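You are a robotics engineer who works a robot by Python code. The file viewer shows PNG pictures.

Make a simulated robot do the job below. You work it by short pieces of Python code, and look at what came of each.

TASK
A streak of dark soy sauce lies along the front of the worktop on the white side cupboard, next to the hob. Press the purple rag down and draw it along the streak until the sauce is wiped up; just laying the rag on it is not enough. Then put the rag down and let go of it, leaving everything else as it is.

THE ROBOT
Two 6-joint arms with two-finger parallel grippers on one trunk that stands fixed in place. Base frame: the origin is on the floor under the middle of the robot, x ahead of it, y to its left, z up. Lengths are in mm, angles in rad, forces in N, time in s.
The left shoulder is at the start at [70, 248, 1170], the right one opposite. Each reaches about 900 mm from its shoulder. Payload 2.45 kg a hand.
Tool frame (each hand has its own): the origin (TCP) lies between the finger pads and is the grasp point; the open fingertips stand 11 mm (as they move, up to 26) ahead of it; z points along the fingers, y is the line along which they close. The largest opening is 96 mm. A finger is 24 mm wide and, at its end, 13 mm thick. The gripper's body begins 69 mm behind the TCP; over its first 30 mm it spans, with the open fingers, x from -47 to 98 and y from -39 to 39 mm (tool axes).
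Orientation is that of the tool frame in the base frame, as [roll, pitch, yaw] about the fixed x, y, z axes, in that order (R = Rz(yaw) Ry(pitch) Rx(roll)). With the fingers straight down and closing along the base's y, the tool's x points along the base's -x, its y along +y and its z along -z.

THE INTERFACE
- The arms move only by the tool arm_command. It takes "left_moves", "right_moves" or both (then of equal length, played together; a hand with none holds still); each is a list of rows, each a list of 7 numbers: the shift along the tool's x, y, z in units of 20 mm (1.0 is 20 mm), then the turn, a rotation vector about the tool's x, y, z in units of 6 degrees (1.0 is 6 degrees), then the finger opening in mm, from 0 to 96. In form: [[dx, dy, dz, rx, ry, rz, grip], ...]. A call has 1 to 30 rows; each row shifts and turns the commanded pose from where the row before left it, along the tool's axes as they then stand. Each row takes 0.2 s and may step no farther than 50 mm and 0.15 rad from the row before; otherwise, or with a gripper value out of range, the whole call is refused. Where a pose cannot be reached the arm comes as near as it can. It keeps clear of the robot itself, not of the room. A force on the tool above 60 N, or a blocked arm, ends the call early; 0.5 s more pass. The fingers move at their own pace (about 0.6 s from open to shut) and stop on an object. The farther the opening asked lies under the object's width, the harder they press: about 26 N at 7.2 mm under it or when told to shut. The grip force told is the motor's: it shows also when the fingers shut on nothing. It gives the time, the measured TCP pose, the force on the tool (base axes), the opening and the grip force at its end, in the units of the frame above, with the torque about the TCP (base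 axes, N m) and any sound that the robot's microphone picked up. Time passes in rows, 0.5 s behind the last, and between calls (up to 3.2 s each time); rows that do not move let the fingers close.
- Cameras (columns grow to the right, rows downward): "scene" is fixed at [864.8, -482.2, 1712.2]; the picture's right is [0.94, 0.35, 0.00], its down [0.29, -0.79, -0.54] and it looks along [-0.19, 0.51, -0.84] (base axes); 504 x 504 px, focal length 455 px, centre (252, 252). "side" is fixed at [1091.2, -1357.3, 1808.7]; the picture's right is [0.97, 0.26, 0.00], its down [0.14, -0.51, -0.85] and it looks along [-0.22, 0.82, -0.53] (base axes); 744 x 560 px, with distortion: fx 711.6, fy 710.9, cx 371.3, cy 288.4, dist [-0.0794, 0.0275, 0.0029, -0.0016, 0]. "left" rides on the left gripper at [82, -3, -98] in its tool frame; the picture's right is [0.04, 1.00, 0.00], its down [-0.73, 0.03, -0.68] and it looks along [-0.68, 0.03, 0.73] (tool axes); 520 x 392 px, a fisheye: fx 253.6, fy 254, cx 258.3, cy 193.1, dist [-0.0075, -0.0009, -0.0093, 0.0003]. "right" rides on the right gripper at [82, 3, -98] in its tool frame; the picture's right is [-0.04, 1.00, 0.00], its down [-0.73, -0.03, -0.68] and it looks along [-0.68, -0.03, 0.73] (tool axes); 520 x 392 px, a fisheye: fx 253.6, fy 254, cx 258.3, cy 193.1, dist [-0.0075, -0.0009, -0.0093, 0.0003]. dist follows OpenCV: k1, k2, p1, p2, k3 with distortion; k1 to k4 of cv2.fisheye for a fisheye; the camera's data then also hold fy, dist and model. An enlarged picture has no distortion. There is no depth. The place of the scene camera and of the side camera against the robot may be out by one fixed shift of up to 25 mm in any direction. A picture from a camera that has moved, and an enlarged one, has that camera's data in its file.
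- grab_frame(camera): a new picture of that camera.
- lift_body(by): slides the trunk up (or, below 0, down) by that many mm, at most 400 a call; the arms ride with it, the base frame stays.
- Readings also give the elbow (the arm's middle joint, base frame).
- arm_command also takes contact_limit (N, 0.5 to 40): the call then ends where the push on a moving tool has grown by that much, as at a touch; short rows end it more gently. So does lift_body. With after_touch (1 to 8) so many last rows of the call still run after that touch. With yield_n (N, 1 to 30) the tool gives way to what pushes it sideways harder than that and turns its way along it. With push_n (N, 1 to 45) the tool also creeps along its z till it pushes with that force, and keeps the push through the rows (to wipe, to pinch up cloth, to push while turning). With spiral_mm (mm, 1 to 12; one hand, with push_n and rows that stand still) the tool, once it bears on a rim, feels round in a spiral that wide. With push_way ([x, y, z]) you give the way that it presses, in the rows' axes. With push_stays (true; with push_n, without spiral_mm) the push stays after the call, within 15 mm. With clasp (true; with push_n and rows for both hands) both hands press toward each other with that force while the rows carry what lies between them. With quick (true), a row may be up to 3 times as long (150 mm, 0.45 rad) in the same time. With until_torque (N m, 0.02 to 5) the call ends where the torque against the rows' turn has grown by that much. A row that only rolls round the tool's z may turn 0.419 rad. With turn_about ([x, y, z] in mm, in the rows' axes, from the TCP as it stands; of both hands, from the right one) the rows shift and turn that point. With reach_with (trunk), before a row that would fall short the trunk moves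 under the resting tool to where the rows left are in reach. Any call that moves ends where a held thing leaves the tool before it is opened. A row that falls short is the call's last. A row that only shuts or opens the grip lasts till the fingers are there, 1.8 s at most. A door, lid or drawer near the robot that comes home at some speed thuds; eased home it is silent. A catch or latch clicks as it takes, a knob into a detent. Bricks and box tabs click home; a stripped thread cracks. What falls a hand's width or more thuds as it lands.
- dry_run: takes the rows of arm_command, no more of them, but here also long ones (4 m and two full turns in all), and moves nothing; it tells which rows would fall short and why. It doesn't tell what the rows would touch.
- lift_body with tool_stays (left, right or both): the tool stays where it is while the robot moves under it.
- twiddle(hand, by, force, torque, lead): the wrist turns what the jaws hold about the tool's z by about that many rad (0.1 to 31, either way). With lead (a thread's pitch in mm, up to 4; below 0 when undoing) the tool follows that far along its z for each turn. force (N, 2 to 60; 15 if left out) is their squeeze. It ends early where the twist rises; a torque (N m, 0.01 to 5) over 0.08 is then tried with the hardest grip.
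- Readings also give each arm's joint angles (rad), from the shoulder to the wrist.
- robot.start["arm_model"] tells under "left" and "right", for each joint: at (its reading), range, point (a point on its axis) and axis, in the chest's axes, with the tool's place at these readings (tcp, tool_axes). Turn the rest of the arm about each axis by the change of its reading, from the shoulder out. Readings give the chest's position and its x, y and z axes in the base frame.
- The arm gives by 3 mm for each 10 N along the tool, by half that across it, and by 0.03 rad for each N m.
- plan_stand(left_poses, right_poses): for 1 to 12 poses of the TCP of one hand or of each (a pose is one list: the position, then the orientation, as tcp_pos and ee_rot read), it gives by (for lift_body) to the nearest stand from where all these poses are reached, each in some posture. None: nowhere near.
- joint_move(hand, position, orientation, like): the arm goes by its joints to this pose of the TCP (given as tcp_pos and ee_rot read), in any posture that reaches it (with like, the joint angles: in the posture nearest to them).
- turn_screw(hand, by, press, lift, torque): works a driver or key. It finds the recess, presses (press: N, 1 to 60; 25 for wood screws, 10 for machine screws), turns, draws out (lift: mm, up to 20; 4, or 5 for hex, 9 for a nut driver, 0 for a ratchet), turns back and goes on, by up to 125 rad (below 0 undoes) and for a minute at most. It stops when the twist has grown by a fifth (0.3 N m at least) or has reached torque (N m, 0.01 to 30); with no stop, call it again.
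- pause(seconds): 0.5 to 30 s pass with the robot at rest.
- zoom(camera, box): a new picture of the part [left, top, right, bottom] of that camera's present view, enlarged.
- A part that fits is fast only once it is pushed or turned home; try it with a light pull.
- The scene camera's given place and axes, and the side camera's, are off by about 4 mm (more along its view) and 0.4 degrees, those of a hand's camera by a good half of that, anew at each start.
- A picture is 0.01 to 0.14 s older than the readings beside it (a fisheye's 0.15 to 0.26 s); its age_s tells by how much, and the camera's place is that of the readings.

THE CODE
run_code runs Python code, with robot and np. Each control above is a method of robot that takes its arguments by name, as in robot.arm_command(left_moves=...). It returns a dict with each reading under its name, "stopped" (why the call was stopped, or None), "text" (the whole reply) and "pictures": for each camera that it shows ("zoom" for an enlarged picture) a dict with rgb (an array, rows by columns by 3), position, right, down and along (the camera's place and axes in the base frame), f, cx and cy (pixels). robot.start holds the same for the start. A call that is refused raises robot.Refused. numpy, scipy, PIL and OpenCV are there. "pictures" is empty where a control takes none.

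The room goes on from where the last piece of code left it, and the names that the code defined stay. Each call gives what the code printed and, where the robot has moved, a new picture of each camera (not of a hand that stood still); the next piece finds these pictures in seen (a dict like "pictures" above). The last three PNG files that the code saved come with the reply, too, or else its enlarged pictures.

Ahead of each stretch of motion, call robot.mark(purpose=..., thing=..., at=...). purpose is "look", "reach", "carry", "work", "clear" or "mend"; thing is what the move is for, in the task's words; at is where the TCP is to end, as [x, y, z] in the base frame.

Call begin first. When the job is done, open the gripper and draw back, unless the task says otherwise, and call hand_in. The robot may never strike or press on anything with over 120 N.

Request:
begin()

```text
The code runs in /workdir/runs/start0.
time: 0.0
left_tcp_pos: [574.1, 297.1, 1065.0]
left_ee_rot: [3.142, -0.001, 3.14]
left_contact_force: [-0.7, -0.9, 0.0]
left_moment: [0.05, 0.02, -0.01]
left_opening: 96.0
left_grasp_force: 0.1
left_joint angles: [2.52, 0.129, 0.0, 1.662, -0.138, -0.857, 0.016]
left_elbow: [314.6, 294.9, 1456.1]
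right_tcp_pos: [601.0, -233.1, 1027.6]
right_ee_rot: [3.14, -0.002, -3.141]
right_contact_force: [0.3, -0.3, 0.4]
right_moment: [0.0, 0.01, 0.01]
right_opening: 96.0
right_grasp_force: 0.1
right_joint angles: [2.396, -0.037, 0.0, 1.574, 0.037, -0.82, 0.0]
right_elbow: [347.1, -236.5, 1424.3]
trunk travel left (down, up): [-654.0, 186.0]
chest position: [5.9, 0.8, 1169.8]
chest axes: [[1.0, 0.0, -0.0042], [0.0, 1.0, -0.0003], [0.0042, 0.0003, 1.0]]
at 0 s; pictures: scene, right, left, side
```

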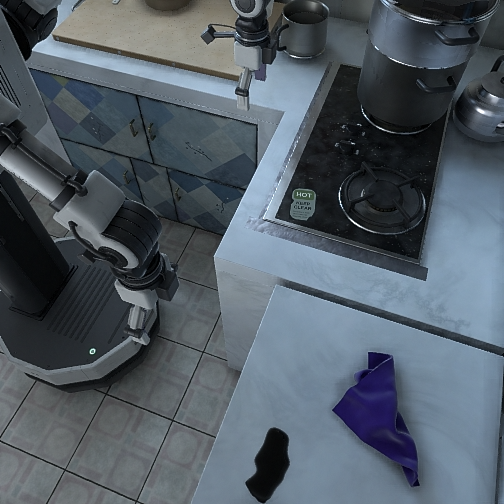

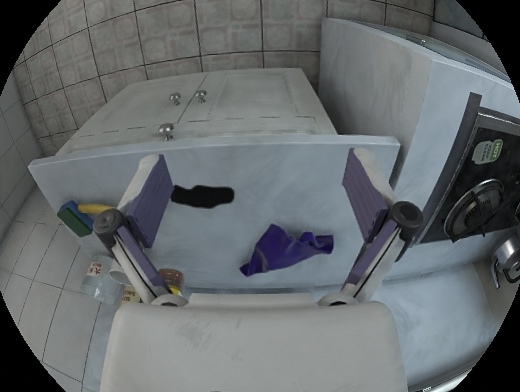

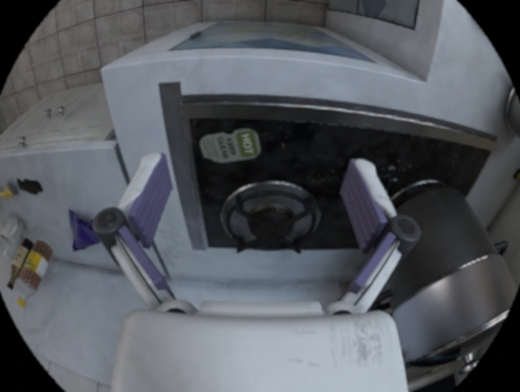

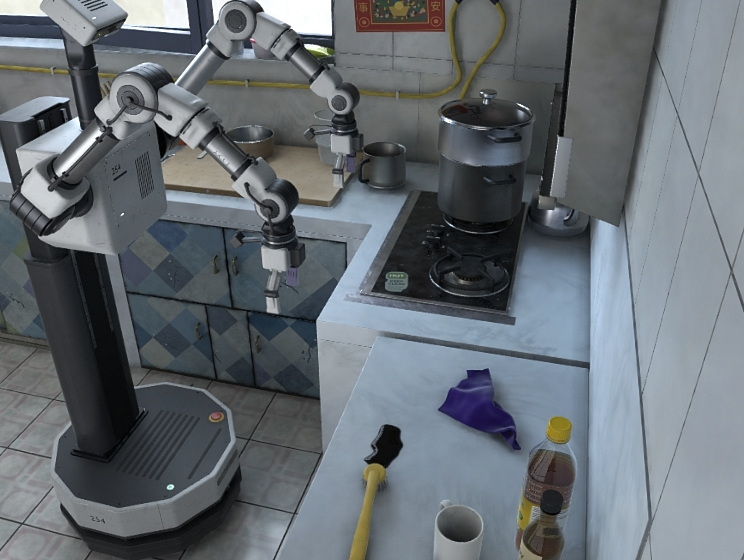

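```python
print(robot.start.keys())
for k,v in robot.start['pictures'].items():
    print(k,{a:b for a,b in v.items() if a!='rgb'})
z1=robot.zoom(camera='scene',box=[230,330,440,504])
z2=robot.zoom(camera='side',box=[330,350,590,560])
z3=robot.zoom(camera='right',box=[150,140,350,300])
print(z1['text'])
```

```text
dict_keys(['stopped', 'text', 'time', 'left_tcp_pos', 'left_ee_rot', 'left_contact_force', 'left_moment', 'left_opening', 'left_grasp_force', 'left_joint angles', 'left_elbow', 'right_tcp_pos', 'right_ee_rot', 'right_contact_force', 'right_moment', 'right_opening', 'right_grasp_force', 'right_joint angles', 'right_elbow', 'trunk travel left (down, up)', 'chest position', 'chest axes', 'pictures', 'arm_model'])
scene {'position': array([ 864.8, -482.2, 1712.2]), 'right': array([0.9381, 0.3462, 0.    ]), 'down': array([ 0.2905, -0.7871, -0.5441]), 'along': array([-0.1884,  0.5105, -0.839 ]), 'f': 454.9, 'cx': 252.0, 'cy': 252.0, 'age_s': 0.119}
right {'position': array([ 518.7, -229.8, 1125.1]), 'right': array([3.790e-02, 9.993e-01, 3.000e-04]), 'down': array([ 0.7346, -0.0281,  0.678 ]), 'along': array([ 0.6775, -0.0254, -0.735 ]), 'f': 253.6, 'cx': 258.3, 'cy': 193.1, 'fy': 254.0, 'dist': array([-0.0075, -0.0009, -0.0093,  0.0003]), 'model': 'fisheye', 'age_s': 0.17}
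left {'position': array([ 491.5,  293.7, 1164.6]), 'right': array([-3.980e-02,  9.992e-01, -9.000e-04]), 'down': array([0.7348, 0.0299, 0.6776]), 'along': array([ 0.6771,  0.0264, -0.7354]), 'f': 253.6, 'cx': 258.3, 'cy': 193.1, 'fy': 254.0, 'dist': array([-0.0075, -0.0009, -0.0093,  0.0003]), 'model': 'fisheye', 'age_s': 0.177}
side {'position': array([ 1091.2, -1357.3,  1808.7]), 'right': array([0.9658, 0.2592, 0.    ]), 'down': array([ 0.1365, -0.5087, -0.8501]), 'along': array([-0.2203,  0.821 , -0.5267]), 'f': 711.6, 'cx': 371.3, 'cy': 288.4, 'fy': 710.9, 'dist': array([-0.0794,  0.0275,  0.0029, -0.0016,  0.    ]), 'model': 'radial', 'age_s': 0.112}
2.40 times; it has an f, cx and cy of its own
at 0 s; pictures: 002_zoom.png, 003_zoom.png, 004_zoom.png
```

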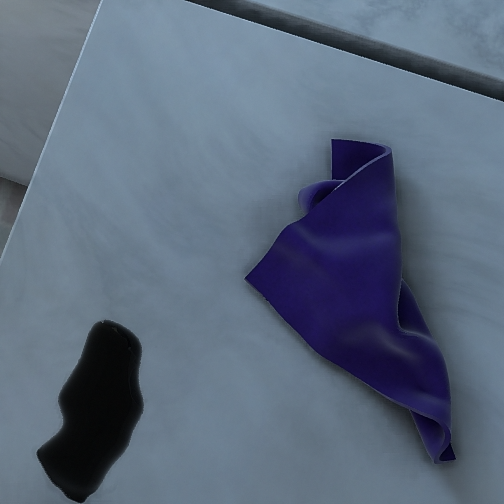

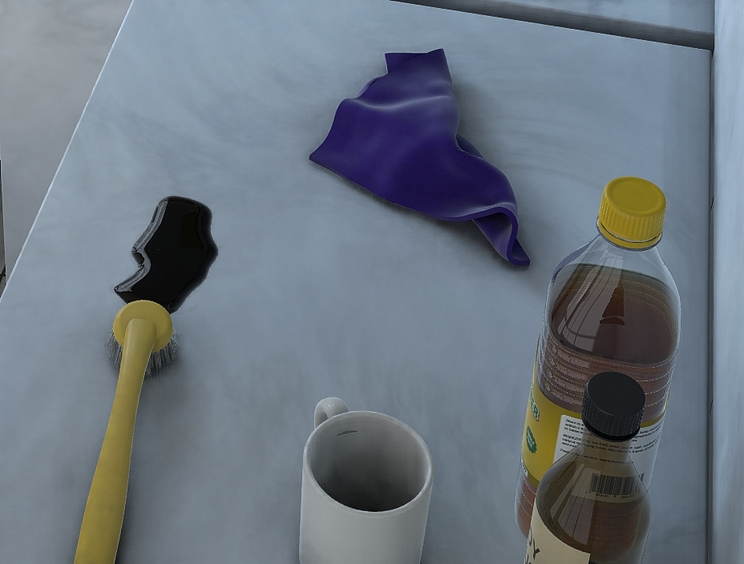

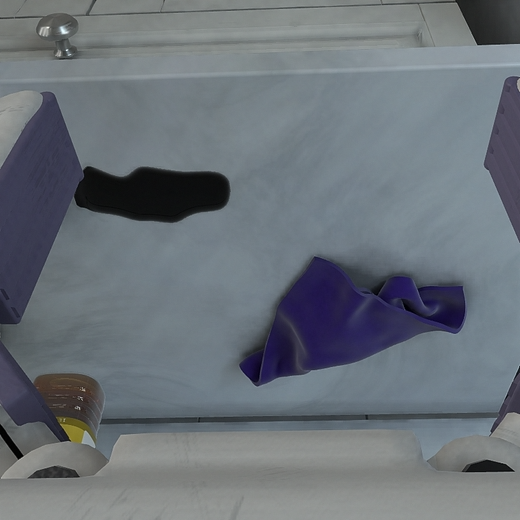

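```python
import cv2
from PIL import Image
def ray(c,u,v):
    fx=c['f'];fy=c.get('fy',fx)
    K=np.array([[fx,0,c['cx']],[0,fy,c['cy']],[0,0,1.]])
    p=np.array([[[u,v]]],float)
    m=c.get('model')
    if m=='fisheye': n=cv2.fisheye.undistortPoints(p,K,np.array(c['dist'],float))[0,0]
    elif m=='radial': n=cv2.undistortPoints(p,K,np.array(c['dist'],float))[0,0]
    else: n=np.array([(u-c['cx'])/fx,(v-c['cy'])/fy])
    d=n[0]*np.array(c['right'])+n[1]*np.array(c['down'])+np.array(c['along'])
    return np.array(c['position'],float),d/np.linalg.norm(d)
def proj(c,P):
    P=np.atleast_2d(np.array(P,float))-np.array(c['position'])
    Q=np.stack([P@c['right'],P@c['down'],P@c['along']],1)
    fx=c['f'];fy=c.get('fy',fx)
    K=np.array([[fx,0,c['cx']],[0,fy,c['cy']],[0,0,1.]])
    m=c.get('model')
    if m=='fisheye': return cv2.fisheye.projectPoints(Q[None],np.zeros(3),np.zeros(3),K,np.array(c['dist'],float))[0][0]
    if m=='radial': return cv2.projectPoints(Q,np.zeros(3),np.zeros(3),K,np.array(c['dist'],float))[0][:,0]
    return np.stack([Q[:,0]/Q[:,2]*fx+c['cx'],Q[:,1]/Q[:,2]*fy+c['cy']],1)
def tri(*obs):
    A=np.zeros((3,3));b=np.zeros(3);R=[]
    for c,u,v in obs:
        o,d=ray(c,u,v);M=np.eye(3)-np.outer(d,d);A+=M;b+=M@o;R.append((o,M))
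    P=np.linalg.solve(A,b)
    return P.round(1),[round(float(np.linalg.norm(M@(P-o))),1) for o,M in R]
def onz(c,u,v,z):
    o,d=ray(c,u,v);return (o+d*(z-o[2])/d[2]).round(1)
Z1,Z2,Z3=[z['pictures']['zoom'] for z in (z1,z2,z3)]
for Z in (Z1,Z2,Z3): print({a:b for a,b in Z.items() if a!='rgb'},Z['rgb'].shape)
pts={'ragfront':((245,278),(309,157),(315,256)),
'ragleft1':((332,139),(385,53),(463,286)),
'ragleft2':((390,149),(443,49),(461,331)),
'ragright':((455,460),(529,264),(239,365)),
'streak_corner':((37,453),(114,290),(87,167)),
'streak_top':((105,320),(170,196),(228,180))}
for k,(a,b,c) in pts.items():
    print(k,tri((Z1,*a),(Z2,*b)),tri((Z1,*a),(Z3,*c)),tri((Z2,*b),(Z3,*c)))
print(robot.start['arm_model']['right'])
```

```text
{'position': array([ 864.8, -482.2, 1712.2]), 'right': array([0.9381, 0.3462, 0.    ]), 'down': array([ 0.2905, -0.7871, -0.5441]), 'along': array([-0.1884,  0.5105, -0.839 ]), 'f': 1091.7, 'cx': 52.8, 'cy': -100.8, 'age_s': 0.119} (504, 504, 3)
{'position': array([ 1091.2, -1357.3,  1808.7]), 'right': array([0.9658, 0.2592, 0.    ]), 'down': array([ 0.1365, -0.5087, -0.8501]), 'along': array([-0.2203,  0.821 , -0.5267]), 'f': 1873.6, 'cx': 133.3, 'cy': -162.4, 'age_s': 0.112} (564, 744, 3)
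{'position': array([ 518.7, -229.8, 1125.1]), 'right': array([3.790e-02, 9.993e-01, 3.000e-04]), 'down': array([ 0.7346, -0.0281,  0.678 ]), 'along': array([ 0.6775, -0.0254, -0.735 ]), 'f': 581.6, 'cx': 284.1, 'cy': 185.7, 'age_s': 0.17} (520, 520, 3)
ragfront (array([ 932.5, -217.9,  800.4]), [1.2, 1.2]) (array([ 934.8, -213.3,  773.1]), [3.6, 3.6]) (array([ 926.2, -212.5,  786.5]), [7.5, 7.5])
ragleft1 (array([972.4, -81.5, 810. ]), [1.0, 1.0]) (array([976.9, -71.1, 779.4]), [3.3, 3.3]) (array([967.3, -73.4, 793.4]), [8.3, 8.3])
ragleft2 (array([1019.7,  -77.8,  821.1]), [0.3, 0.3]) (array([1023.8,  -70.3,  798.7]), [2.5, 2.5]) (array([1016.9,  -71.5,  808.3]), [6.4, 6.4])
ragright (array([1113.2, -292.1,  800.1]), [1.5, 1.5]) (array([1117.5, -295.7,  779.2]), [8.6, 8.6]) (array([1107.3, -296. ,  790.7]), [10.0, 10.0])
streak_corner (array([ 819.1, -395.2,  796.3]), [0.8, 0.8]) (array([ 817.3, -395.5,  774.7]), [3.0, 3.0]) (array([ 811.9, -390.3,  785.7]), [5.6, 5.6])
streak_top (array([ 835.6, -287.5,  797.3]), [1.7, 1.7]) (array([ 835.5, -284.8,  774.3]), [2.8, 2.8]) (array([ 828.6, -282.5,  786.6]), [5.3, 5.3])
{'at': [2.39651, -0.03718, 0.0, 1.57376, 0.03735, -0.81943, 0.0], 'range': [[-1.15192, 2.96706], [-0.40143, 2.56563], [0.0, 0.0], [0.03491, 2.51327], [-2.86234, 2.86234], [-2.00713, 2.00713], [-3.00197, 3.00197]], 'point': [[65.0, -176.3, 0.5], [65.0, -248.6, 0.5], [141.1, -244.4, 83.6], [341.4, -234.7, 256.6], [435.6, -233.6, 212.0], [591.3, -233.5, 68.7], [591.8, -233.5, 13.7]], 'axis': [[0.0, -1.0, -0.0003], [0.7379, 0.0002, -0.6749], [0.0, 0.0, 0.0], [-0.0251, 0.9993, -0.0271], [0.7359, 0.0001, -0.6771], [-0.0002, -1.0, -0.0003], [0.0075, 0.0003, -1.0]], 'slides': [False, False, False, False, False, False, False], 'tcp': [592.9, -233.5, -137.9], 'tool_axes':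 [[-1.0, 0.0001, -0.0075], [0.0001, 1.0, 0.0003], [0.0075, 0.0003, -1.0]]}
at 0 s; pictures: none, as the robot has not moved
```

```python
S=robot.start['pictures']
za=robot.zoom(camera='scene',box=[100,270,190,360]);ZA=za['pictures']['zoom']
zb=robot.zoom(camera='side',box=[220,230,340,320]);ZB=zb['pictures']['zoom']
zc=robot.zoom(camera='scene',box=[200,30,290,120]);ZC=zc['pictures']['zoom']
from scipy.spatial.transform import Rotation as Rot
def pose(r,h='right'):
    return np.array(r[h+'_tcp_pos'],float),Rot.from_euler('xyz',r[h+'_ee_rot']).as_matrix()
for h,Zs in (('right',(ZA,ZB)),('left',(ZC,))):
    p,R=pose(robot.start,h)
    T=[p+R@np.array([0,s*54.5,11]) for s in (-1,1)]
    print(h,T)
    for Z in Zs: print(proj(Z,T))
```

```text
right [array([ 601.01011564, -287.58241527, 1016.51323654]), array([ 600.94586368, -178.58257245, 1016.68683536])]
[[225.17025699 416.157197  ]
 [391.00556957 102.14363244]]
[[323.09266961 561.04701691]
 [442.72732604 385.86837729]]
left [array([ 574.0022155 ,  242.59561032, 1054.02220678]), array([ 574.17577026,  351.59546311, 1053.97780604])]
[[234.17339253 469.27060589]
 [330.72909036 299.53758556]]
at 0 s; pictures: 005_zoom.png, 006_zoom.png, 007_zoom.png
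```

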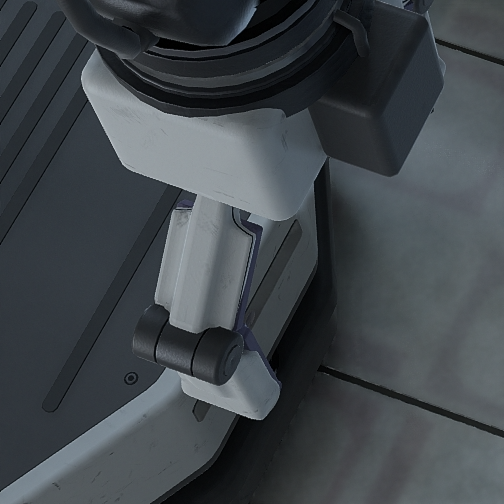

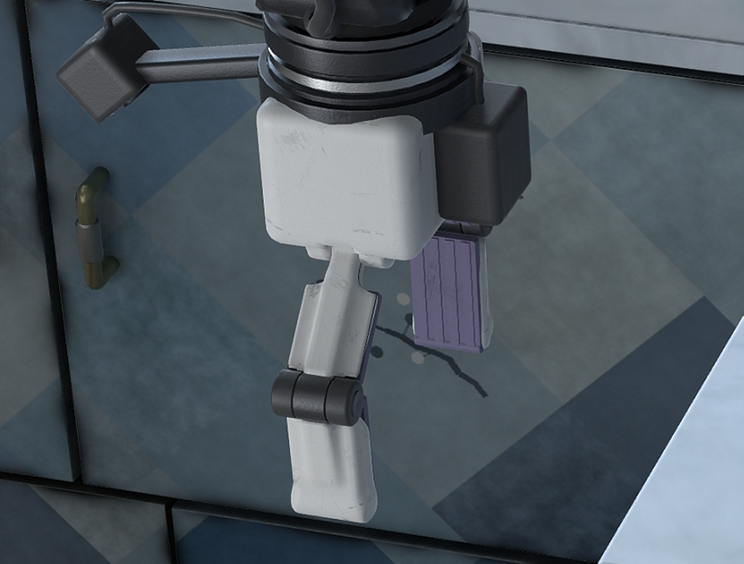

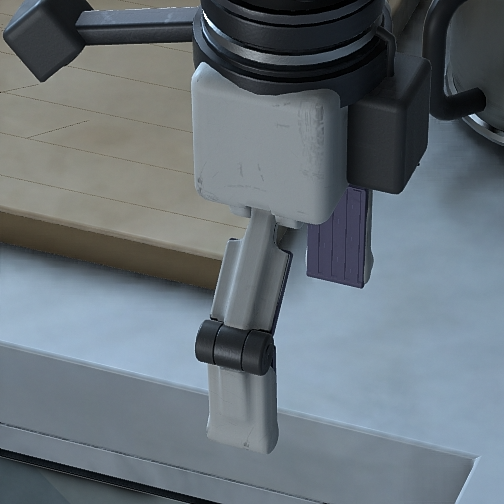

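```python
from scipy.optimize import least_squares
def sh(c,s,rv=(0,0,0)):
    d=dict(c);d['position']=np.array(c['position'])+s
    Rm=Rot.from_rotvec(rv).as_matrix()
    for k in('right','down','along'): d[k]=Rm@np.array(c[k])
    return d
pr,Rr=pose(robot.start,'right');pl,Rl=pose(robot.start,'left')
known=[('sc',ZA,pr+Rr@[0,-60,11],(222,408)),('si',ZB,pr+Rr@[0,-60,11],(331,519)),('si',ZB,pr+Rr@[0,48,11],(448,347)),
('sc',ZC,pl+Rl@[0,-60,11],(239,448)),('sc',ZC,pl+Rl@[0,48,11],(335,282))]
def cams(x):
    return {'sc':(x[0:3]+x[3:6],x[6:9]),'si':(x[0:3]+x[9:12],x[12:15]),'r':(x[15:18],x[18:21])}
def rres(c,P,uv):
    o,d=ray(c,*uv);return np.cross(P-o,d)
def res(x):
    C=cams(x);r=[]
    for k,Z,P,uv in known: r+=list(rres(sh(Z,*C[k]),P,uv)/1.5)
    for i,(k,(a,b,c)) in enumerate(pts.items()):
        P=x[21+3*i:24+3*i];w=1.2 if k!='streak_top' else 4
        r+=list(rres(sh(Z1,*C['sc']),P,a)/w)+list(rres(sh(Z2,*C['si']),P,b)/w)+list(rres(sh(Z3,*C['r']),P,c)/w)
    r+=list(x[0:3]/15)+list(x[3:6]/3)+list(x[6:9]/0.005)+list(x[9:12]/3)+list(x[12:15]/0.005)+list(x[15:18]/1.5)+list(x[18:21]/0.003)
    return np.array(r)
x0=np.concatenate([np.zeros(21)]+[tri((Z1,*a),(Z2,*b))[0] for a,b,c in pts.values()])
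sol=least_squares(res,x0,x_scale='jac');X=sol.x;CC=cams(X)
np.set_printoptions(precision=3,suppress=True)
print(CC,sol.cost);print(X[21:].reshape(-1,3))
zt=X[21:].reshape(-1,3)[4,2]
SC=lambda c:sh(c,*CC['sc']);SI=lambda c:sh(c,*CC['si'])
def ortho(c,z,x0=700,x1=1250,y0=-800,y1=50,s=1.2):
    xs=np.arange(x1,x0,-1/s);ys=np.arange(y1,y0,-1/s)
    Xg,Yg=np.meshgrid(xs,ys,indexing='ij')
    uv=proj(c,np.stack([Xg.ravel(),Yg.ravel(),np.full(Xg.size,z)],1)).astype(np.float32)
    im=cv2.remap(np.ascontiguousarray(c['rgb']),uv[:,0].reshape(Xg.shape),uv[:,1].reshape(Xg.shape),cv2.INTER_CUBIC)
    for x in range(int(np.ceil(x0/50))*50,x1,50):
        r=int((x1-x)*s);cv2.line(im,(0,r),(im.shape[1],r),(255,255,0),1);cv2.putText(im,str(x),(2,r-2),0,0.4,(255,0,0),1)
    for y in range(int(np.ceil(y0/50))*50,y1,50):
        r=int((y1-y)*s);cv2.line(im,(r,0),(r,im.shape[0]),(255,255,0),1);cv2.putText(im,str(y),(r+2,12),0,0.4,(255,0,0),1)
    return im
Image.fromarray(ortho(SC(S['scene']),zt)).save('o1.png')
Image.fromarray(ortho(SI(S['side']),zt)).save('o2.png')
Image.fromarray(ortho(sh(S['right'],*CC['r']),zt)).save('o3.png')
```

```text
{'sc': (array([ -3.982,  -6.702, -15.039]), array([ 0.004,  0.002, -0.003])), 'si': (array([ -4.359,  -7.344, -14.277]), array([-0.001, -0.001, -0.001])), 'r': (array([ 0.905, -0.513, -0.749]), array([-0.002, -0.001,  0.002]))} 19.039598586988323
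[[ 928.406 -217.871  777.492]
 [ 968.872  -78.381  784.696]
 [1016.868  -77.071  800.384]
 [1108.988 -299.002  782.833]
 [ 814.415 -397.76   776.446]
 [ 831.306 -288.539  776.639]]
at 0 s; pictures: o1.png, o2.png, o3.png
```

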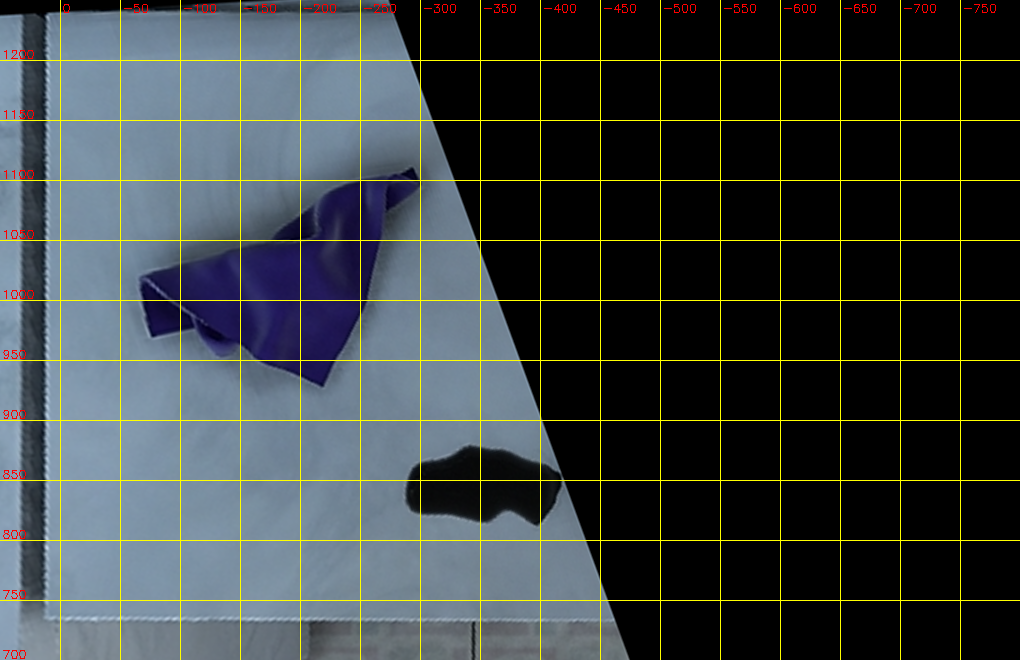

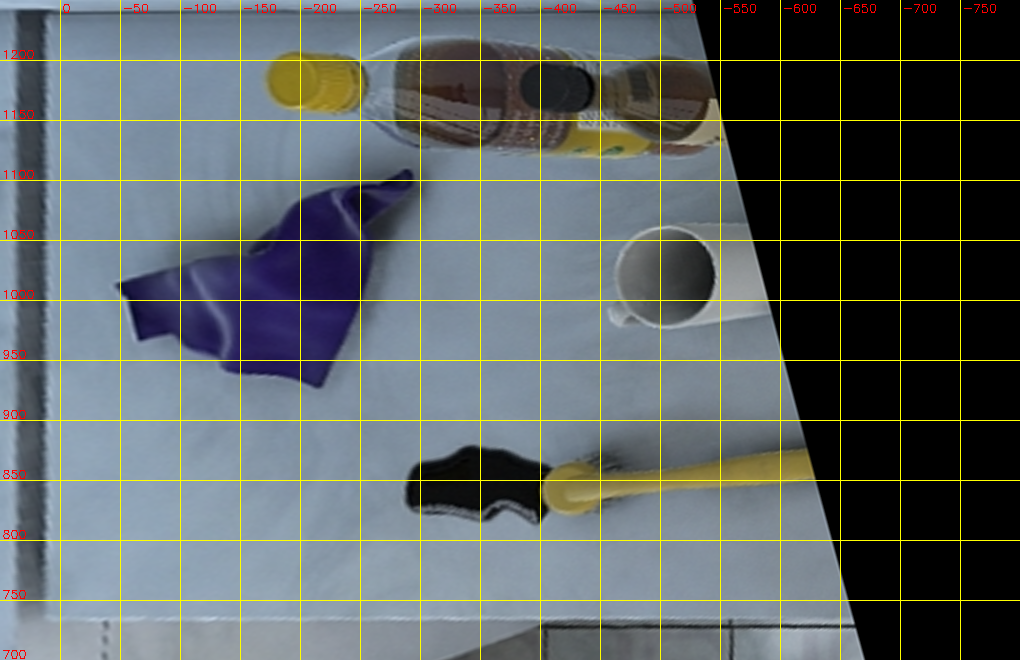

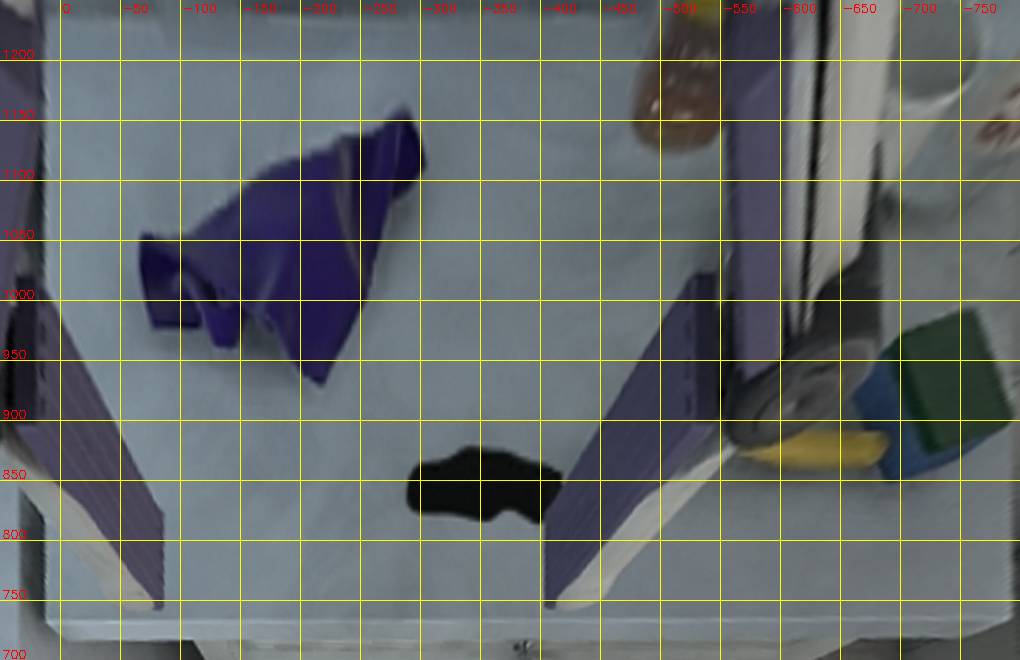

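```python
def ori(tilt,az=0,roll=np.pi):
    # tilt from straight down toward azimuth az; roll=0: camera under/behind, roll=pi: camera on top
    R0=np.diag([-1.,1,-1])
    return Rot.from_euler('z',az).as_matrix()@Rot.from_euler('y',-tilt).as_matrix()@R0@Rot.from_euler('z',roll).as_matrix()
def eul(R): return list(Rot.from_matrix(R).as_euler('xyz'))
print(ori(np.radians(60)))
for t in (0,30,45,55,65,75):
    out=[]
    for x in (760,840,870,900,920,940,960,1000):
        r=robot.plan_stand(right_poses=[[x,-215,790]+eul(ori(np.radians(t),0,np.pi*0.93))])
        out.append((x,r.get('by')))
    print(t,out)
print(r)
```

```text
[[ 0.5    0.     0.866]
 [ 0.    -1.     0.   ]
 [ 0.866  0.    -0.5  ]]
0 [(760, None), (840, None), (870, None), (900, None), (920, None), (940, None), (960, None), (1000, None)]
30 [(760, -200.0), (840, None), (870, None), (900, None), (920, None), (940, None), (960, None), (1000, None)]
45 [(760, -200.0), (840, -100.0), (870, None), (900, None), (920, None), (940, None), (960, None), (1000, None)]
55 [(760, -100.0), (840, -200.0), (870, -200.0), (900, None), (920, None), (940, None), (960, None), (1000, None)]
65 [(760, -100.0), (840, -300.0), (870, -300.0), (900, -300.0), (920, None), (940, None), (960, None), (1000, None)]
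75 [(760, -100.0), (840, -300.0), (870, -300.0), (900, -300.0), (920, -300.0), (940, None), (960, None), (1000, None)]
{'stopped': None, 'text': 'by: None', 'by': None, 'pictures': {}}
at 0 s; pictures: scene, side
```

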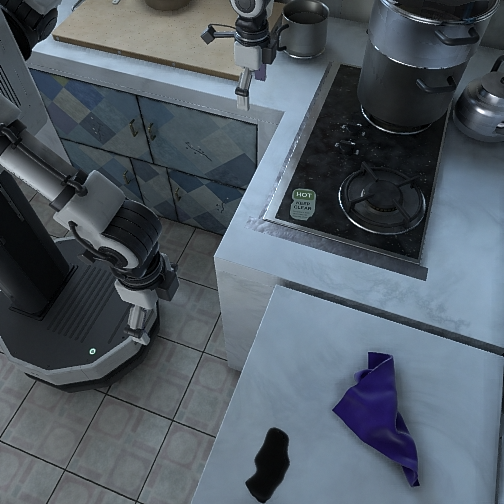

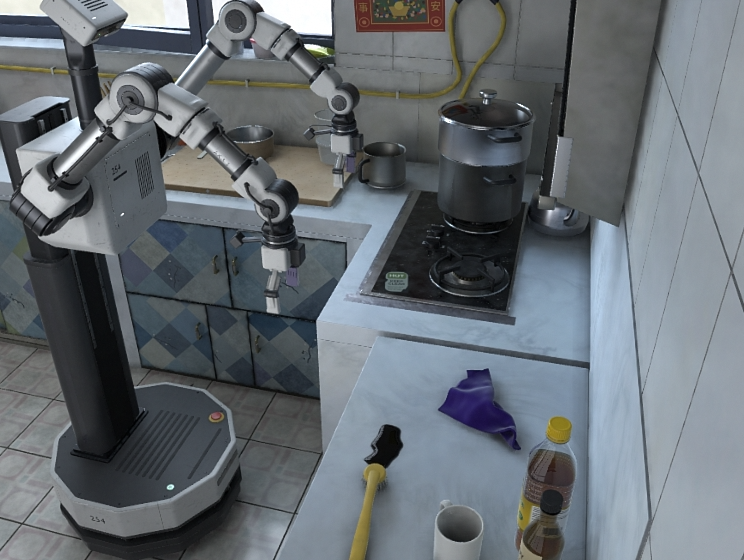

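```python
def longrow(p0,R0,p1,R1,g):
    return list(R0.T@(np.array(p1)-p0)/20)+list(Rot.from_matrix(R0.T@R1).as_rotvec()/np.radians(6))+[g]
for x in (900,910,920,930,940,950,970):
    R1=ori(np.radians(65),0,0)
    r=robot.dry_run(right_moves=[longrow(pr,Rr,[x,-248,1170-87],R1,96)])
    print(x,r['text'])
print(r.keys())
```

```text
900 every row is in reach
910 every row is in reach
920 every row is in reach
930 every row is in reach
940 every row is in reach
950 right hand would fall short: row 1 (row 1: the arm is stretched; short by 3.0 mm and 0.0 rad; no clear posture reaches the last pose from here; with reach_with the robot looks for a place from which the rows are in reach)
970 right hand would fall short: row 1 (row 1: the arm is stretched; short by 32.0 mm and 0.087 rad; no clear posture reaches the last pose from here; with reach_with the robot looks for a place from which the rows are in reach)
dict_keys(['stopped', 'text', 'right hand would fall short', 'pictures'])
at 0 s; pictures: scene, side
```

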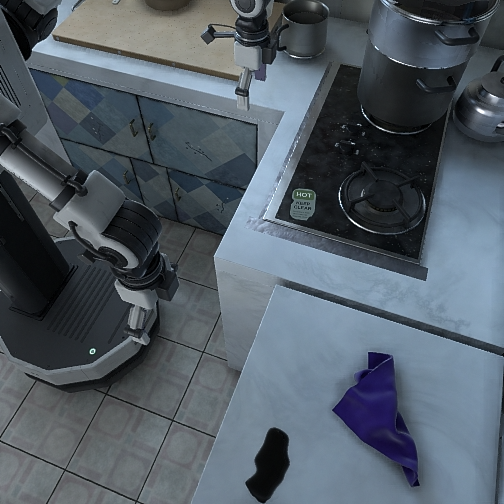

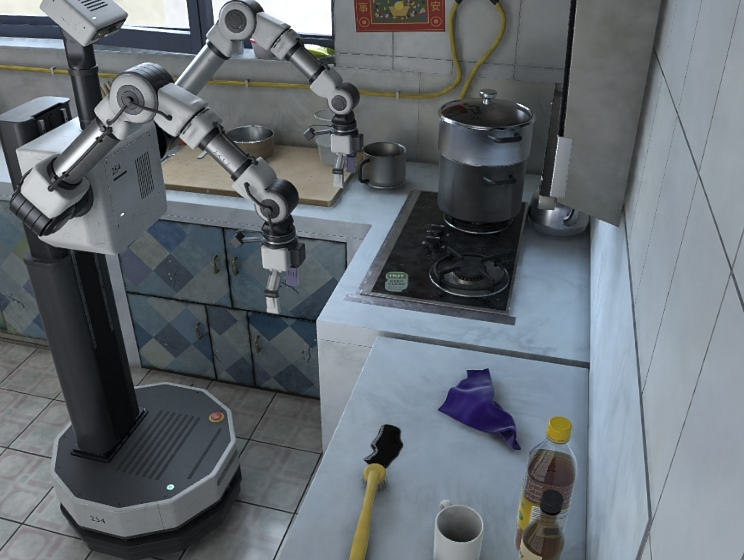

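```python
AM=robot.start['arm_model']
def fk(q,st,h='right',dz=0):
    m=AM[h];R=np.eye(3);t=np.zeros(3);P=[]
    for i in range(7):
        a=np.array(m['axis'][i]);p=np.array(m['point'][i]);P.append(R@p+t)
        if np.linalg.norm(a)<.5: continue
        Ri=Rot.from_rotvec(a/np.linalg.norm(a)*(q[i]-m['at'][i])).as_matrix()
        t=t+R@(p-Ri@p);R=R@Ri
    C=np.array(st['chest axes']).T;c=np.array(st['chest position'])+[0,0,dz]
    return C@(R@np.array(m['tcp'])+t)+c,C@R@np.array(m['tool_axes']).T,[C@p+c for p in P]
def ik(p,R,q0,st,h='right',dz=0):
    idx=[0,1,3,4,5,6]
    def f(x):
        q=np.zeros(7);q[idx]=x;pp,RR,_=fk(q,st,h,dz)
        return np.r_[pp-p,200*Rot.from_matrix(RR@R.T).as_rotvec(),0.05*(x-np.array(q0)[idx])]
    s=least_squares(f,np.array(q0)[idx]);q=np.zeros(7);q[idx]=s.x
    return q,np.linalg.norm(s.fun[:6])
st=robot.start
print(fk(st['right_joint angles'],st)[0])
print('left',ik(pl,Rl,st['left_joint angles'],st,'left',-260))
D=np.radians
for sgn in (1,-1):
    q,e=ik(pr,Rr,st['right_joint angles'],st,'right',-260);print(sgn,q,e)
    for s in np.linspace(0,1,9)[1:]:
        p=pr+(np.array([915,-212,835])-pr)*s
        q,e=ik(p,ori(D(65)*s,D(10)*s,sgn*np.pi*s),q,st,'right',-260);print(round(s,2),q,round(e,1))
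    for x in (930,935,940,945):
        q,e=ik(np.array([x,-208,800]),ori(D(65),D(10),sgn*np.pi),q,st,'right',-260);print(x,q,round(e,1))
zd=robot.zoom(camera='scene',box=[320,345,420,445]);ZD=zd['pictures']['zoom']
ze=robot.zoom(camera='side',box=[340,410,440,500]);ZE=ze['pictures']['zoom']
zf=robot.zoom(camera='right',box=[235,200,340,290]);ZF=zf['pictures']['zoom']
```

```text
[ 597.938 -232.844 1029.153]
left (array([ 2.683,  0.089,  0.   ,  1.083, -0.079, -1.6  , -0.043]), np.float64(2.5730881568128114e-05))
1 [ 2.607 -0.026  0.     1.081  0.024 -1.527  0.012] 2.3232032344266206e-05
0.12 [ 2.576 -0.031  0.     1.112  0.027 -1.322  0.384] 0.0
0.25 [ 2.537 -0.033  0.     1.141  0.037 -1.113  0.753] 0.0
0.38 [ 2.487 -0.032  0.     1.161  0.054 -0.901  1.114] 0.0
0.5 [ 2.422 -0.029  0.     1.164  0.086 -0.692  1.459] 0.0
0.62 [ 2.339 -0.025  0.     1.143  0.153 -0.494  1.77 ] 0.0
0.75 [ 2.236 -0.019  0.     1.085  0.309 -0.317  1.994] 0.0
0.88 [ 2.108 -0.012  0.     0.974  0.706 -0.19   1.979] 0.0
1.0 [ 1.94  -0.005  0.     0.776  1.351 -0.158  1.723] 0.0
930 [ 1.807 -0.011  0.     0.597  1.079 -0.17   2.002] 0.0
935 [ 1.772 -0.011  0.     0.519  0.883 -0.194  2.2  ] 0.0
940 [ 1.726 -0.011  0.     0.416  0.697 -0.234  2.39 ] 0.0
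945 [ 1.62  -0.011  0.     0.182  0.458 -0.341  2.637] 0.3
-1 [ 2.607 -0.026  0.     1.081  0.024 -1.527  0.012] 2.3232032344266206e-05
0.12 [ 2.576 -0.031  0.     1.113  0.027 -1.322 -0.401] 0.0
0.25 [ 2.537 -0.033  0.     1.141  0.037 -1.112 -0.818] 0.0
0.38 [ 2.487 -0.032  0.     1.161  0.054 -0.901 -1.243] 0.0
0.5 [ 2.422 -0.03   0.     1.165  0.087 -0.692 -1.683] 0.0
0.62 [ 2.34  -0.025  0.     1.143  0.154 -0.493 -2.157] 0.0
0.75 [ 2.236 -0.019  0.     1.085  0.309 -0.317 -2.719] 0.0
0.88 [ 2.108 -0.012  0.     0.974  0.707 -0.189 -3.52 ] 0.0
1.0 [ 1.94  -0.005  0.     0.776  1.351 -0.158 -4.56 ] 0.0
930 [ 1.807 -0.011  0.     0.597  1.079 -0.17  -4.282] 0.0
935 [ 1.772 -0.011  0.     0.519  0.883 -0.194 -4.083] 0.0
940 [ 1.726 -0.011  0.     0.416  0.697 -0.234 -3.893] 0.0
945 [ 1.62  -0.011  0.     0.182  0.458 -0.341 -3.646] 0.3
at 0 s; pictures: 065_zoom.png, 066_zoom.png, 067_zoom.png
```

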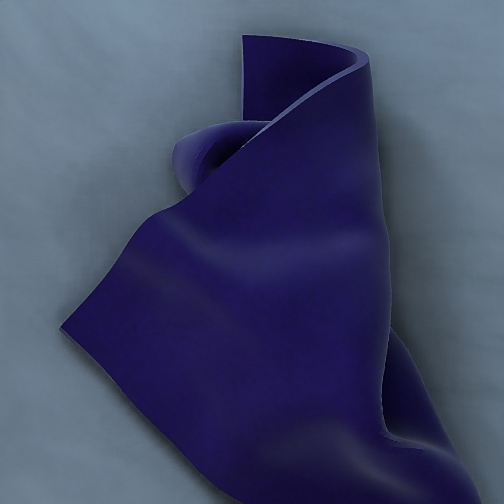

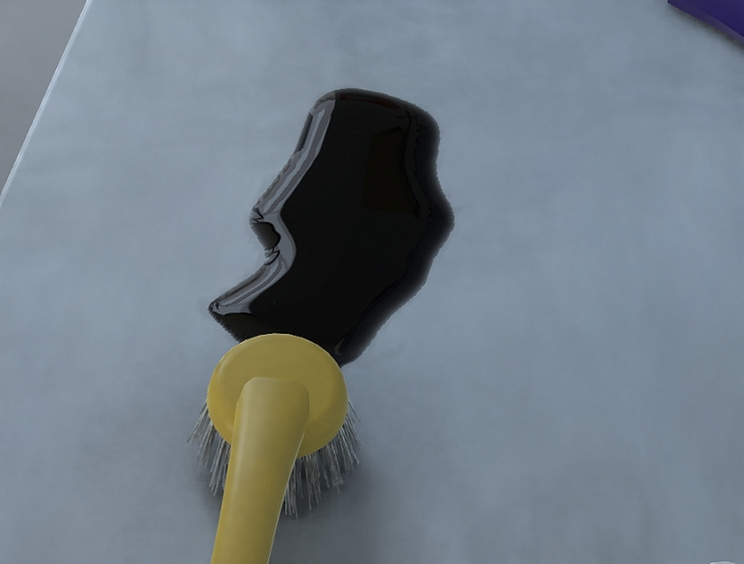

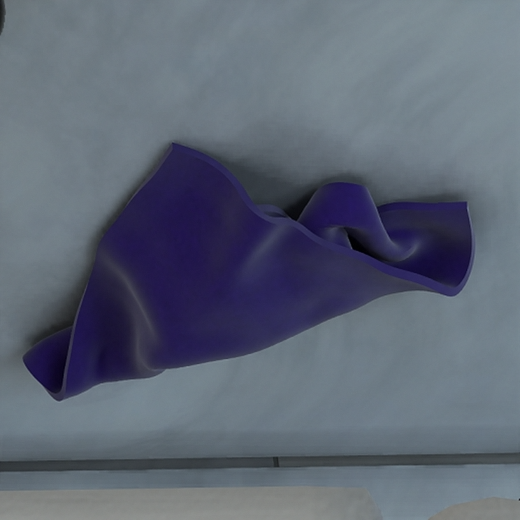

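```python
robot.mark(purpose='reach',thing='purple rag',at=[941,-208,800])
st=robot.lift_body(by=-280,tool_stays='both')
print(st['text'])
def rows_from(p0,R0,way):
    rows=[]
    for p,R,g in way:
        rows.append([float(v) for v in longrow(p0,R0,p,R,g)]);p0=np.array(p,float);R0=R
    return rows
def check(way,st):
    q=st['right_joint angles']
    for p,R,g in way:
        q,e=ik(np.array(p,float),R,q,st);print(np.round(p),q,round(e,1))
p0,R0=pose(st)
N=26;way=[]
for i in range(1,N+1):
    s=i/N
    sp=np.sin(s*np.pi/2)*0.5+s*0.5
    p=p0+(np.array([922,-211,845])-p0)*np.array([sp,sp,s])
    way.append((p,ori(D(60)*s,D(7)*s,np.pi*s),96+(42-96)*min(1,s*1.5)))
check(way[1::2],st)
rows=rows_from(p0,R0,way)
print(max(np.linalg.norm(r[3:6])*D(6) for r in rows))
print(robot.dry_run(right_moves=rows)['text'])
```

```text
time: 4.6
left_tcp_pos: [574.3, 297.2, 1066.2]
left_ee_rot: [3.142, -0.003, 3.14]
left_contact_force: [-0.2, 0.6, 0.0]
left_moment: [-0.03, -0.01, -0.01]
left_opening: 96.0
left_grasp_force: 0.1
left_joint angles: [2.684, 0.086, 0.0, 1.012, -0.077, -1.669, -0.045]
left_elbow: [263.8, 282.9, 1215.0]
right_tcp_pos: [602.2, -233.4, 1028.7]
right_ee_rot: [3.14, -0.002, -3.141]
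right_contact_force: [-0.4, -0.7, -0.1]
right_moment: [-0.02, 0.0, -0.03]
right_opening: 96.0
right_grasp_force: 0.1
right_joint angles: [2.611, -0.026, 0.0, 1.021, 0.023, -1.587, 0.014]
right_elbow: [289.2, -237.8, 1200.2]
trunk travel left (down, up): [-374.0, 466.0]
chest position: [3.0, 0.8, 891.0]
chest axes: [[1.0, 0.0, -0.004], [0.0, 1.0, -0.0003], [0.004, 0.0003, 1.0]]
[ 634. -231. 1015.] [ 2.538 -0.028  0.     0.946  0.023 -1.511  0.249] 0.0
[ 665. -229. 1000.] [ 2.488 -0.031  0.     0.908  0.024 -1.419  0.484] 0.0
[ 696. -227.  986.] [ 2.436 -0.033  0.     0.869  0.027 -1.325  0.718] 0.0
[ 726. -225.  972.] [ 2.383 -0.034  0.     0.83   0.03  -1.231  0.951] 0.0
[ 755. -223.  958.] [ 2.33  -0.034  0.     0.792  0.034 -1.135  1.183] 0.0
[ 782. -221.  944.] [ 2.277 -0.035  0.     0.755  0.039 -1.038  1.414] 0.0
[ 808. -219.  930.] [ 2.223 -0.034  0.     0.719  0.047 -0.94   1.642] 0.0
[ 832. -217.  916.] [ 2.169 -0.033  0.     0.686  0.059 -0.84   1.867] 0.0
[ 854. -216.  902.] [ 2.115 -0.032  0.     0.654  0.075 -0.738  2.088] 0.0
[ 875. -214.  887.] [ 2.062 -0.03   0.     0.624  0.099 -0.635  2.301] 0.0
[ 893. -213.  873.] [ 2.008 -0.028  0.     0.595  0.134 -0.532  2.502] 0.0
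[ 909. -212.  859.] [ 1.954 -0.025  0.     0.567  0.191 -0.428  2.683] 0.0
[ 922. -211.  845.] [ 1.899 -0.023  0.     0.539  0.286 -0.327  2.826] 0.0
0.1251191713954571
every row is in reach
at 5 s; pictures: scene, side
```

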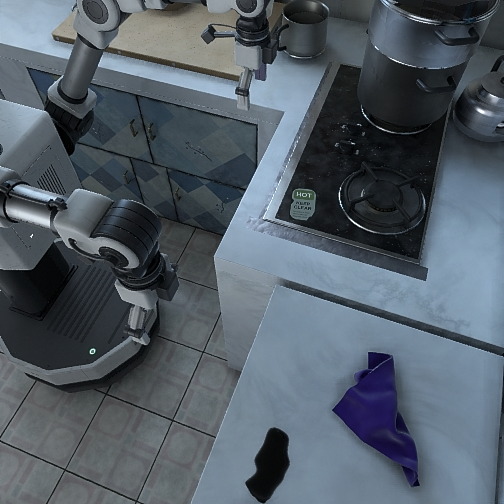

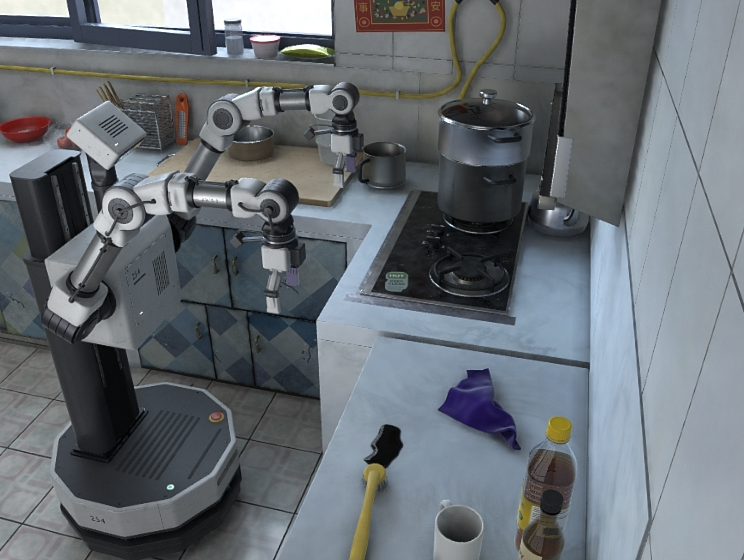

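```python
robot.mark(purpose='reach',thing='purple rag',at=[922,-211,845])
st=robot.arm_command(right_moves=rows)
cmd=way[-1]
def show(st):
    print('\n'.join(l for l in st['text'].split('\n') if not l.startswith('left')))
show(st)
```

```text
time: 10.9
right_tcp_pos: [919.4, -210.4, 844.2]
right_ee_rot: [3.137, -1.048, 0.122]
right_contact_force: [-1.4, 0.9, 0.0]
right_moment: [-0.01, -0.02, -0.01]
right_opening: 43.0
right_grasp_force: 0.1
right_joint angles: [1.958, -0.026, 0.0, 0.66, 0.34, -0.262, 2.772]
right_elbow: [429.3, -237.4, 1005.5]
right joints allow a turn about the tool's z of: [0.175, -5.76]
trunk travel left (down, up): [-374.0, 466.0]
chest position: [3.4, 0.9, 891.2]
chest axes: [[1.0, 0.0, -0.0045], [0.0, 1.0, -0.0003], [0.0045, 0.0003, 1.0]]
at 11 s; pictures: scene, right, side
```

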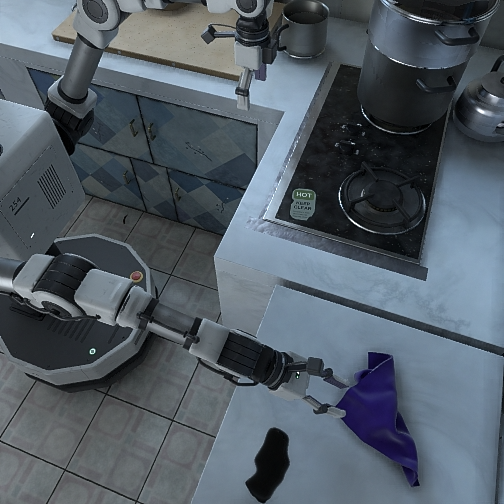

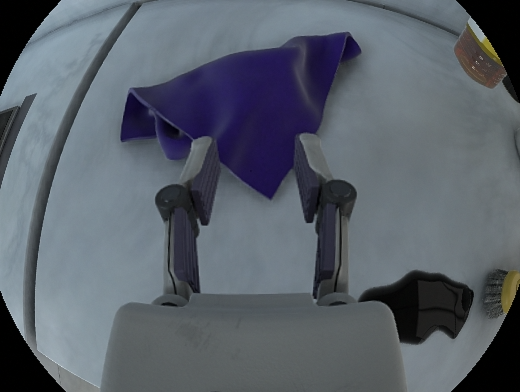

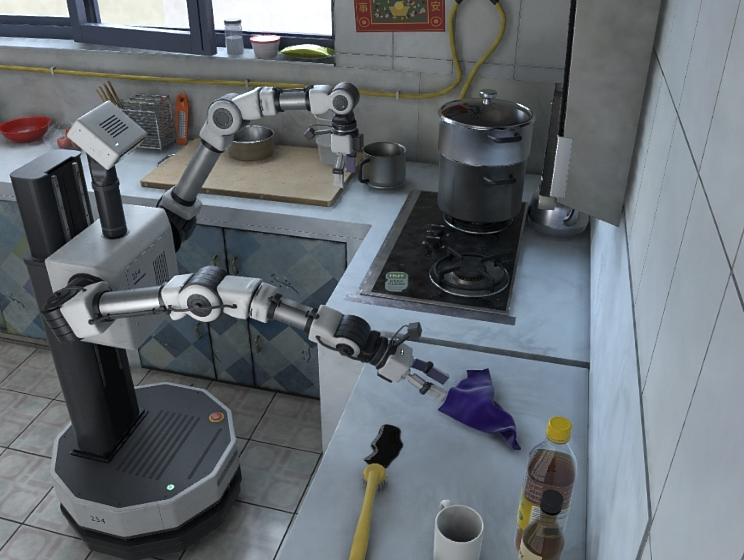

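```python
H1=seen['right']
zg=robot.zoom(camera='right',box=[160,90,360,240]);ZG=zg['pictures']['zoom']
zh=robot.zoom(camera='side',box=[350,315,490,420]);ZH=zh['pictures']['zoom']
zi=robot.zoom(camera='right',box=[400,245,520,355]);ZI=zi['pictures']['zoom']
print('corner',tri((H1,272,199),(ZF,173,144)),tri((H1,272,199),(SI(Z2),309,157)),tri((H1,272,199),(ZF,173,144),(SI(Z2),309,157),(SC(ZD),60,327)))
print('streak corner',tri((H1,454,339),(Z3,87,167)),tri((H1,454,339),(SI(ZE),208,306)))
p0,R0=pose(st)
print(fk(st['right_joint angles'],st)[0],p0)
for t in (63,65,67):
  for x in (938,941,944,947,950):
    print(t,x,robot.dry_run(right_moves=[longrow(cmd[0],cmd[1],[x,-205,800],ori(D(t),D(7),np.pi),42)])['text'][:110])
```

```text
corner (array([ 928.3, -217.3,  778. ]), [0.2, 0.2]) (array([ 928.1, -217.6,  777.7]), [0.2, 0.2]) (array([ 928.4, -217.8,  777.7]), [0.3, 0.7, 0.4, 1.1])
streak corner (array([ 810.8, -395.2,  780.2]), [0.0, 0.0]) (array([ 812. , -397.3,  777.5]), [2.1, 2.1])
[ 914.046 -209.882  847.811] [ 919.4 -210.4  844.2]
63 938 every row is in reach
63 941 every row is in reach
63 944 every row is in reach
63 947 every row is in reach
63 950 right hand would fall short: row 1 (row 1: the arm is stretched; short by 7.0 mm and 0.0 rad; no clear posture
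65 938 every row is in reach
65 941 every row is in reach
65 944 every row is in reach
65 947 every row is in reach
65 950 every row is in reach
67 938 every row is in reach
67 941 every row is in reach
67 944 every row is in reach
67 947 every row is in reach
67 950 every row is in reach
at 11 s; pictures: scene, side, 073_zoom.png, 074_zoom.png, 075_zoom.png
```

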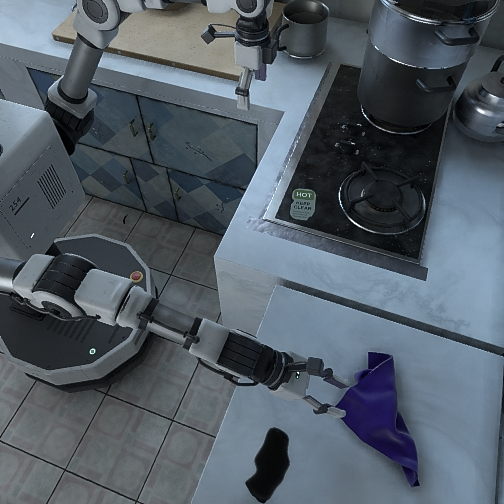

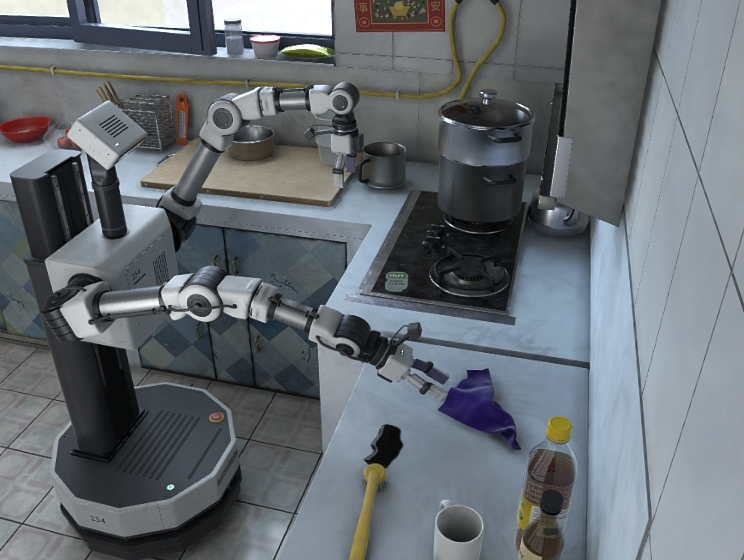

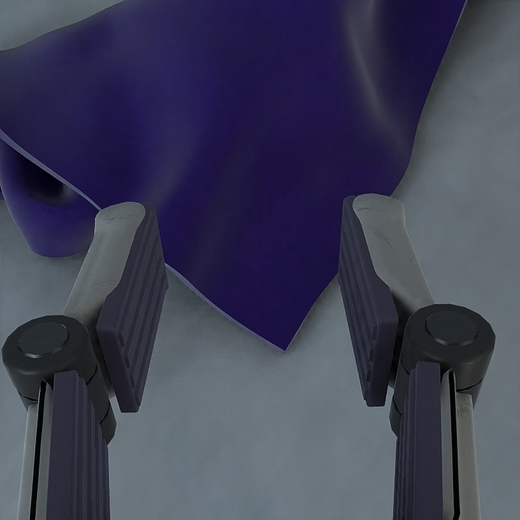

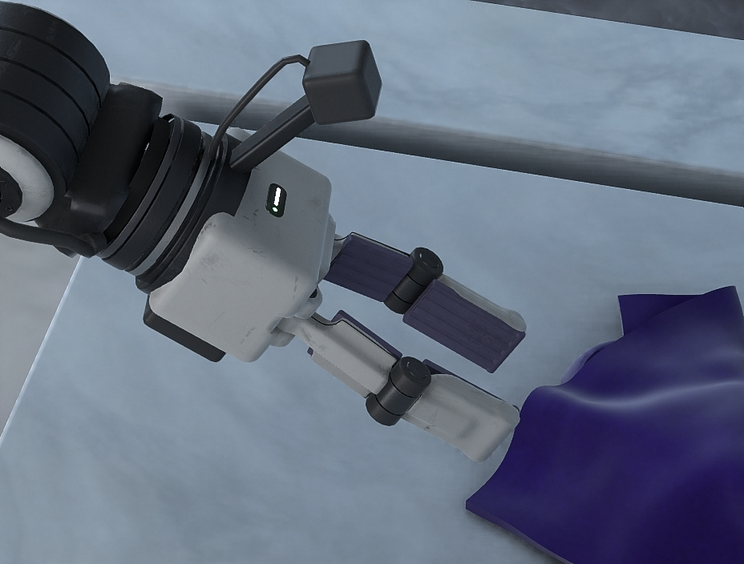

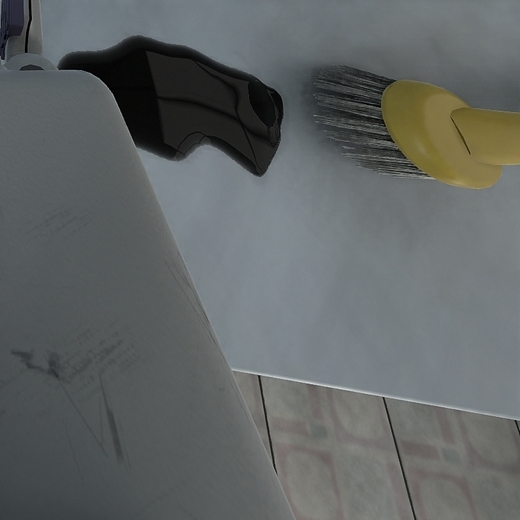

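```python
print('brush edge',onz(ZI,313,100,776),onz(ZI,340,66,776),onz(ZI,350,165,776),'streak end',onz(ZI,283,105,776))
print('brush disk',tri((ZI,440,134),(SI(ZE),277,396)))
p0,R0=pose(st)
for nm,a,b in (('Ltip top inner',(155,208),(525,333)),('Ltip low inner',(167,280),(493,372)),('Rtip top inner',(343,198),(518,407))):
    P,e=tri((ZG,*a),(SI(ZH),*b));print(nm,P,e,R0.T@(P-p0))
# dark box lower front corner: intersect with tool y=-20..-25
for yy in (-15,-22,-28):
    o,d=ray(SI(ZH),216,362);o=R0.T@(o-p0);d=R0.T@d;print(o+d*(yy-o[1])/d[1])
print('rag right edge',[onz(ZG,*uv,778) for uv in ((286,351),(310,310),(338,274),(397,190),(412,155))])
print('rag left edge',[onz(ZG,*uv) for uv in ((240,325,780),(200,296,786),(168,267,795))])
```

```text
brush edge [ 851.6 -438.5  776. ] [ 872.2 -459.5  776. ] [ 820.6 -448.8  776. ] streak end [ 847.  -420.8  776. ]
brush disk (array([ 849.2, -455.5,  806.7]), [2.4, 2.4])
Ltip top inner [ 942.4 -183.6  841.7] [0.0, 0.0] [ 10.861 -23.911  23.744]
Ltip low inner [ 931.7 -184.7  820.9] [0.9, 0.9] [-12.53  -24.126  24.811]
Rtip top inner [ 948.  -228.5  841.7] [0.7, 0.7] [10.908 21.336 24.034]
[-69.462 -15.    -71.652]
[-74.821 -22.    -69.433]
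[-79.413 -28.    -67.53 ]
rag right edge [array([ 927.8, -217.4,  778. ]), array([ 942.9, -224.3,  778. ]), array([ 956.9, -233. ,  778. ]), array([ 991.5, -252.3,  778. ]), array([1006.6, -257.3,  778. ])]
rag left edge [array([ 934.8, -201.4,  780. ]), array([ 941.7, -187.7,  786. ]), array([ 947.3, -177.8,  795. ])]
at 11 s; pictures: none, as the robot has not moved
```

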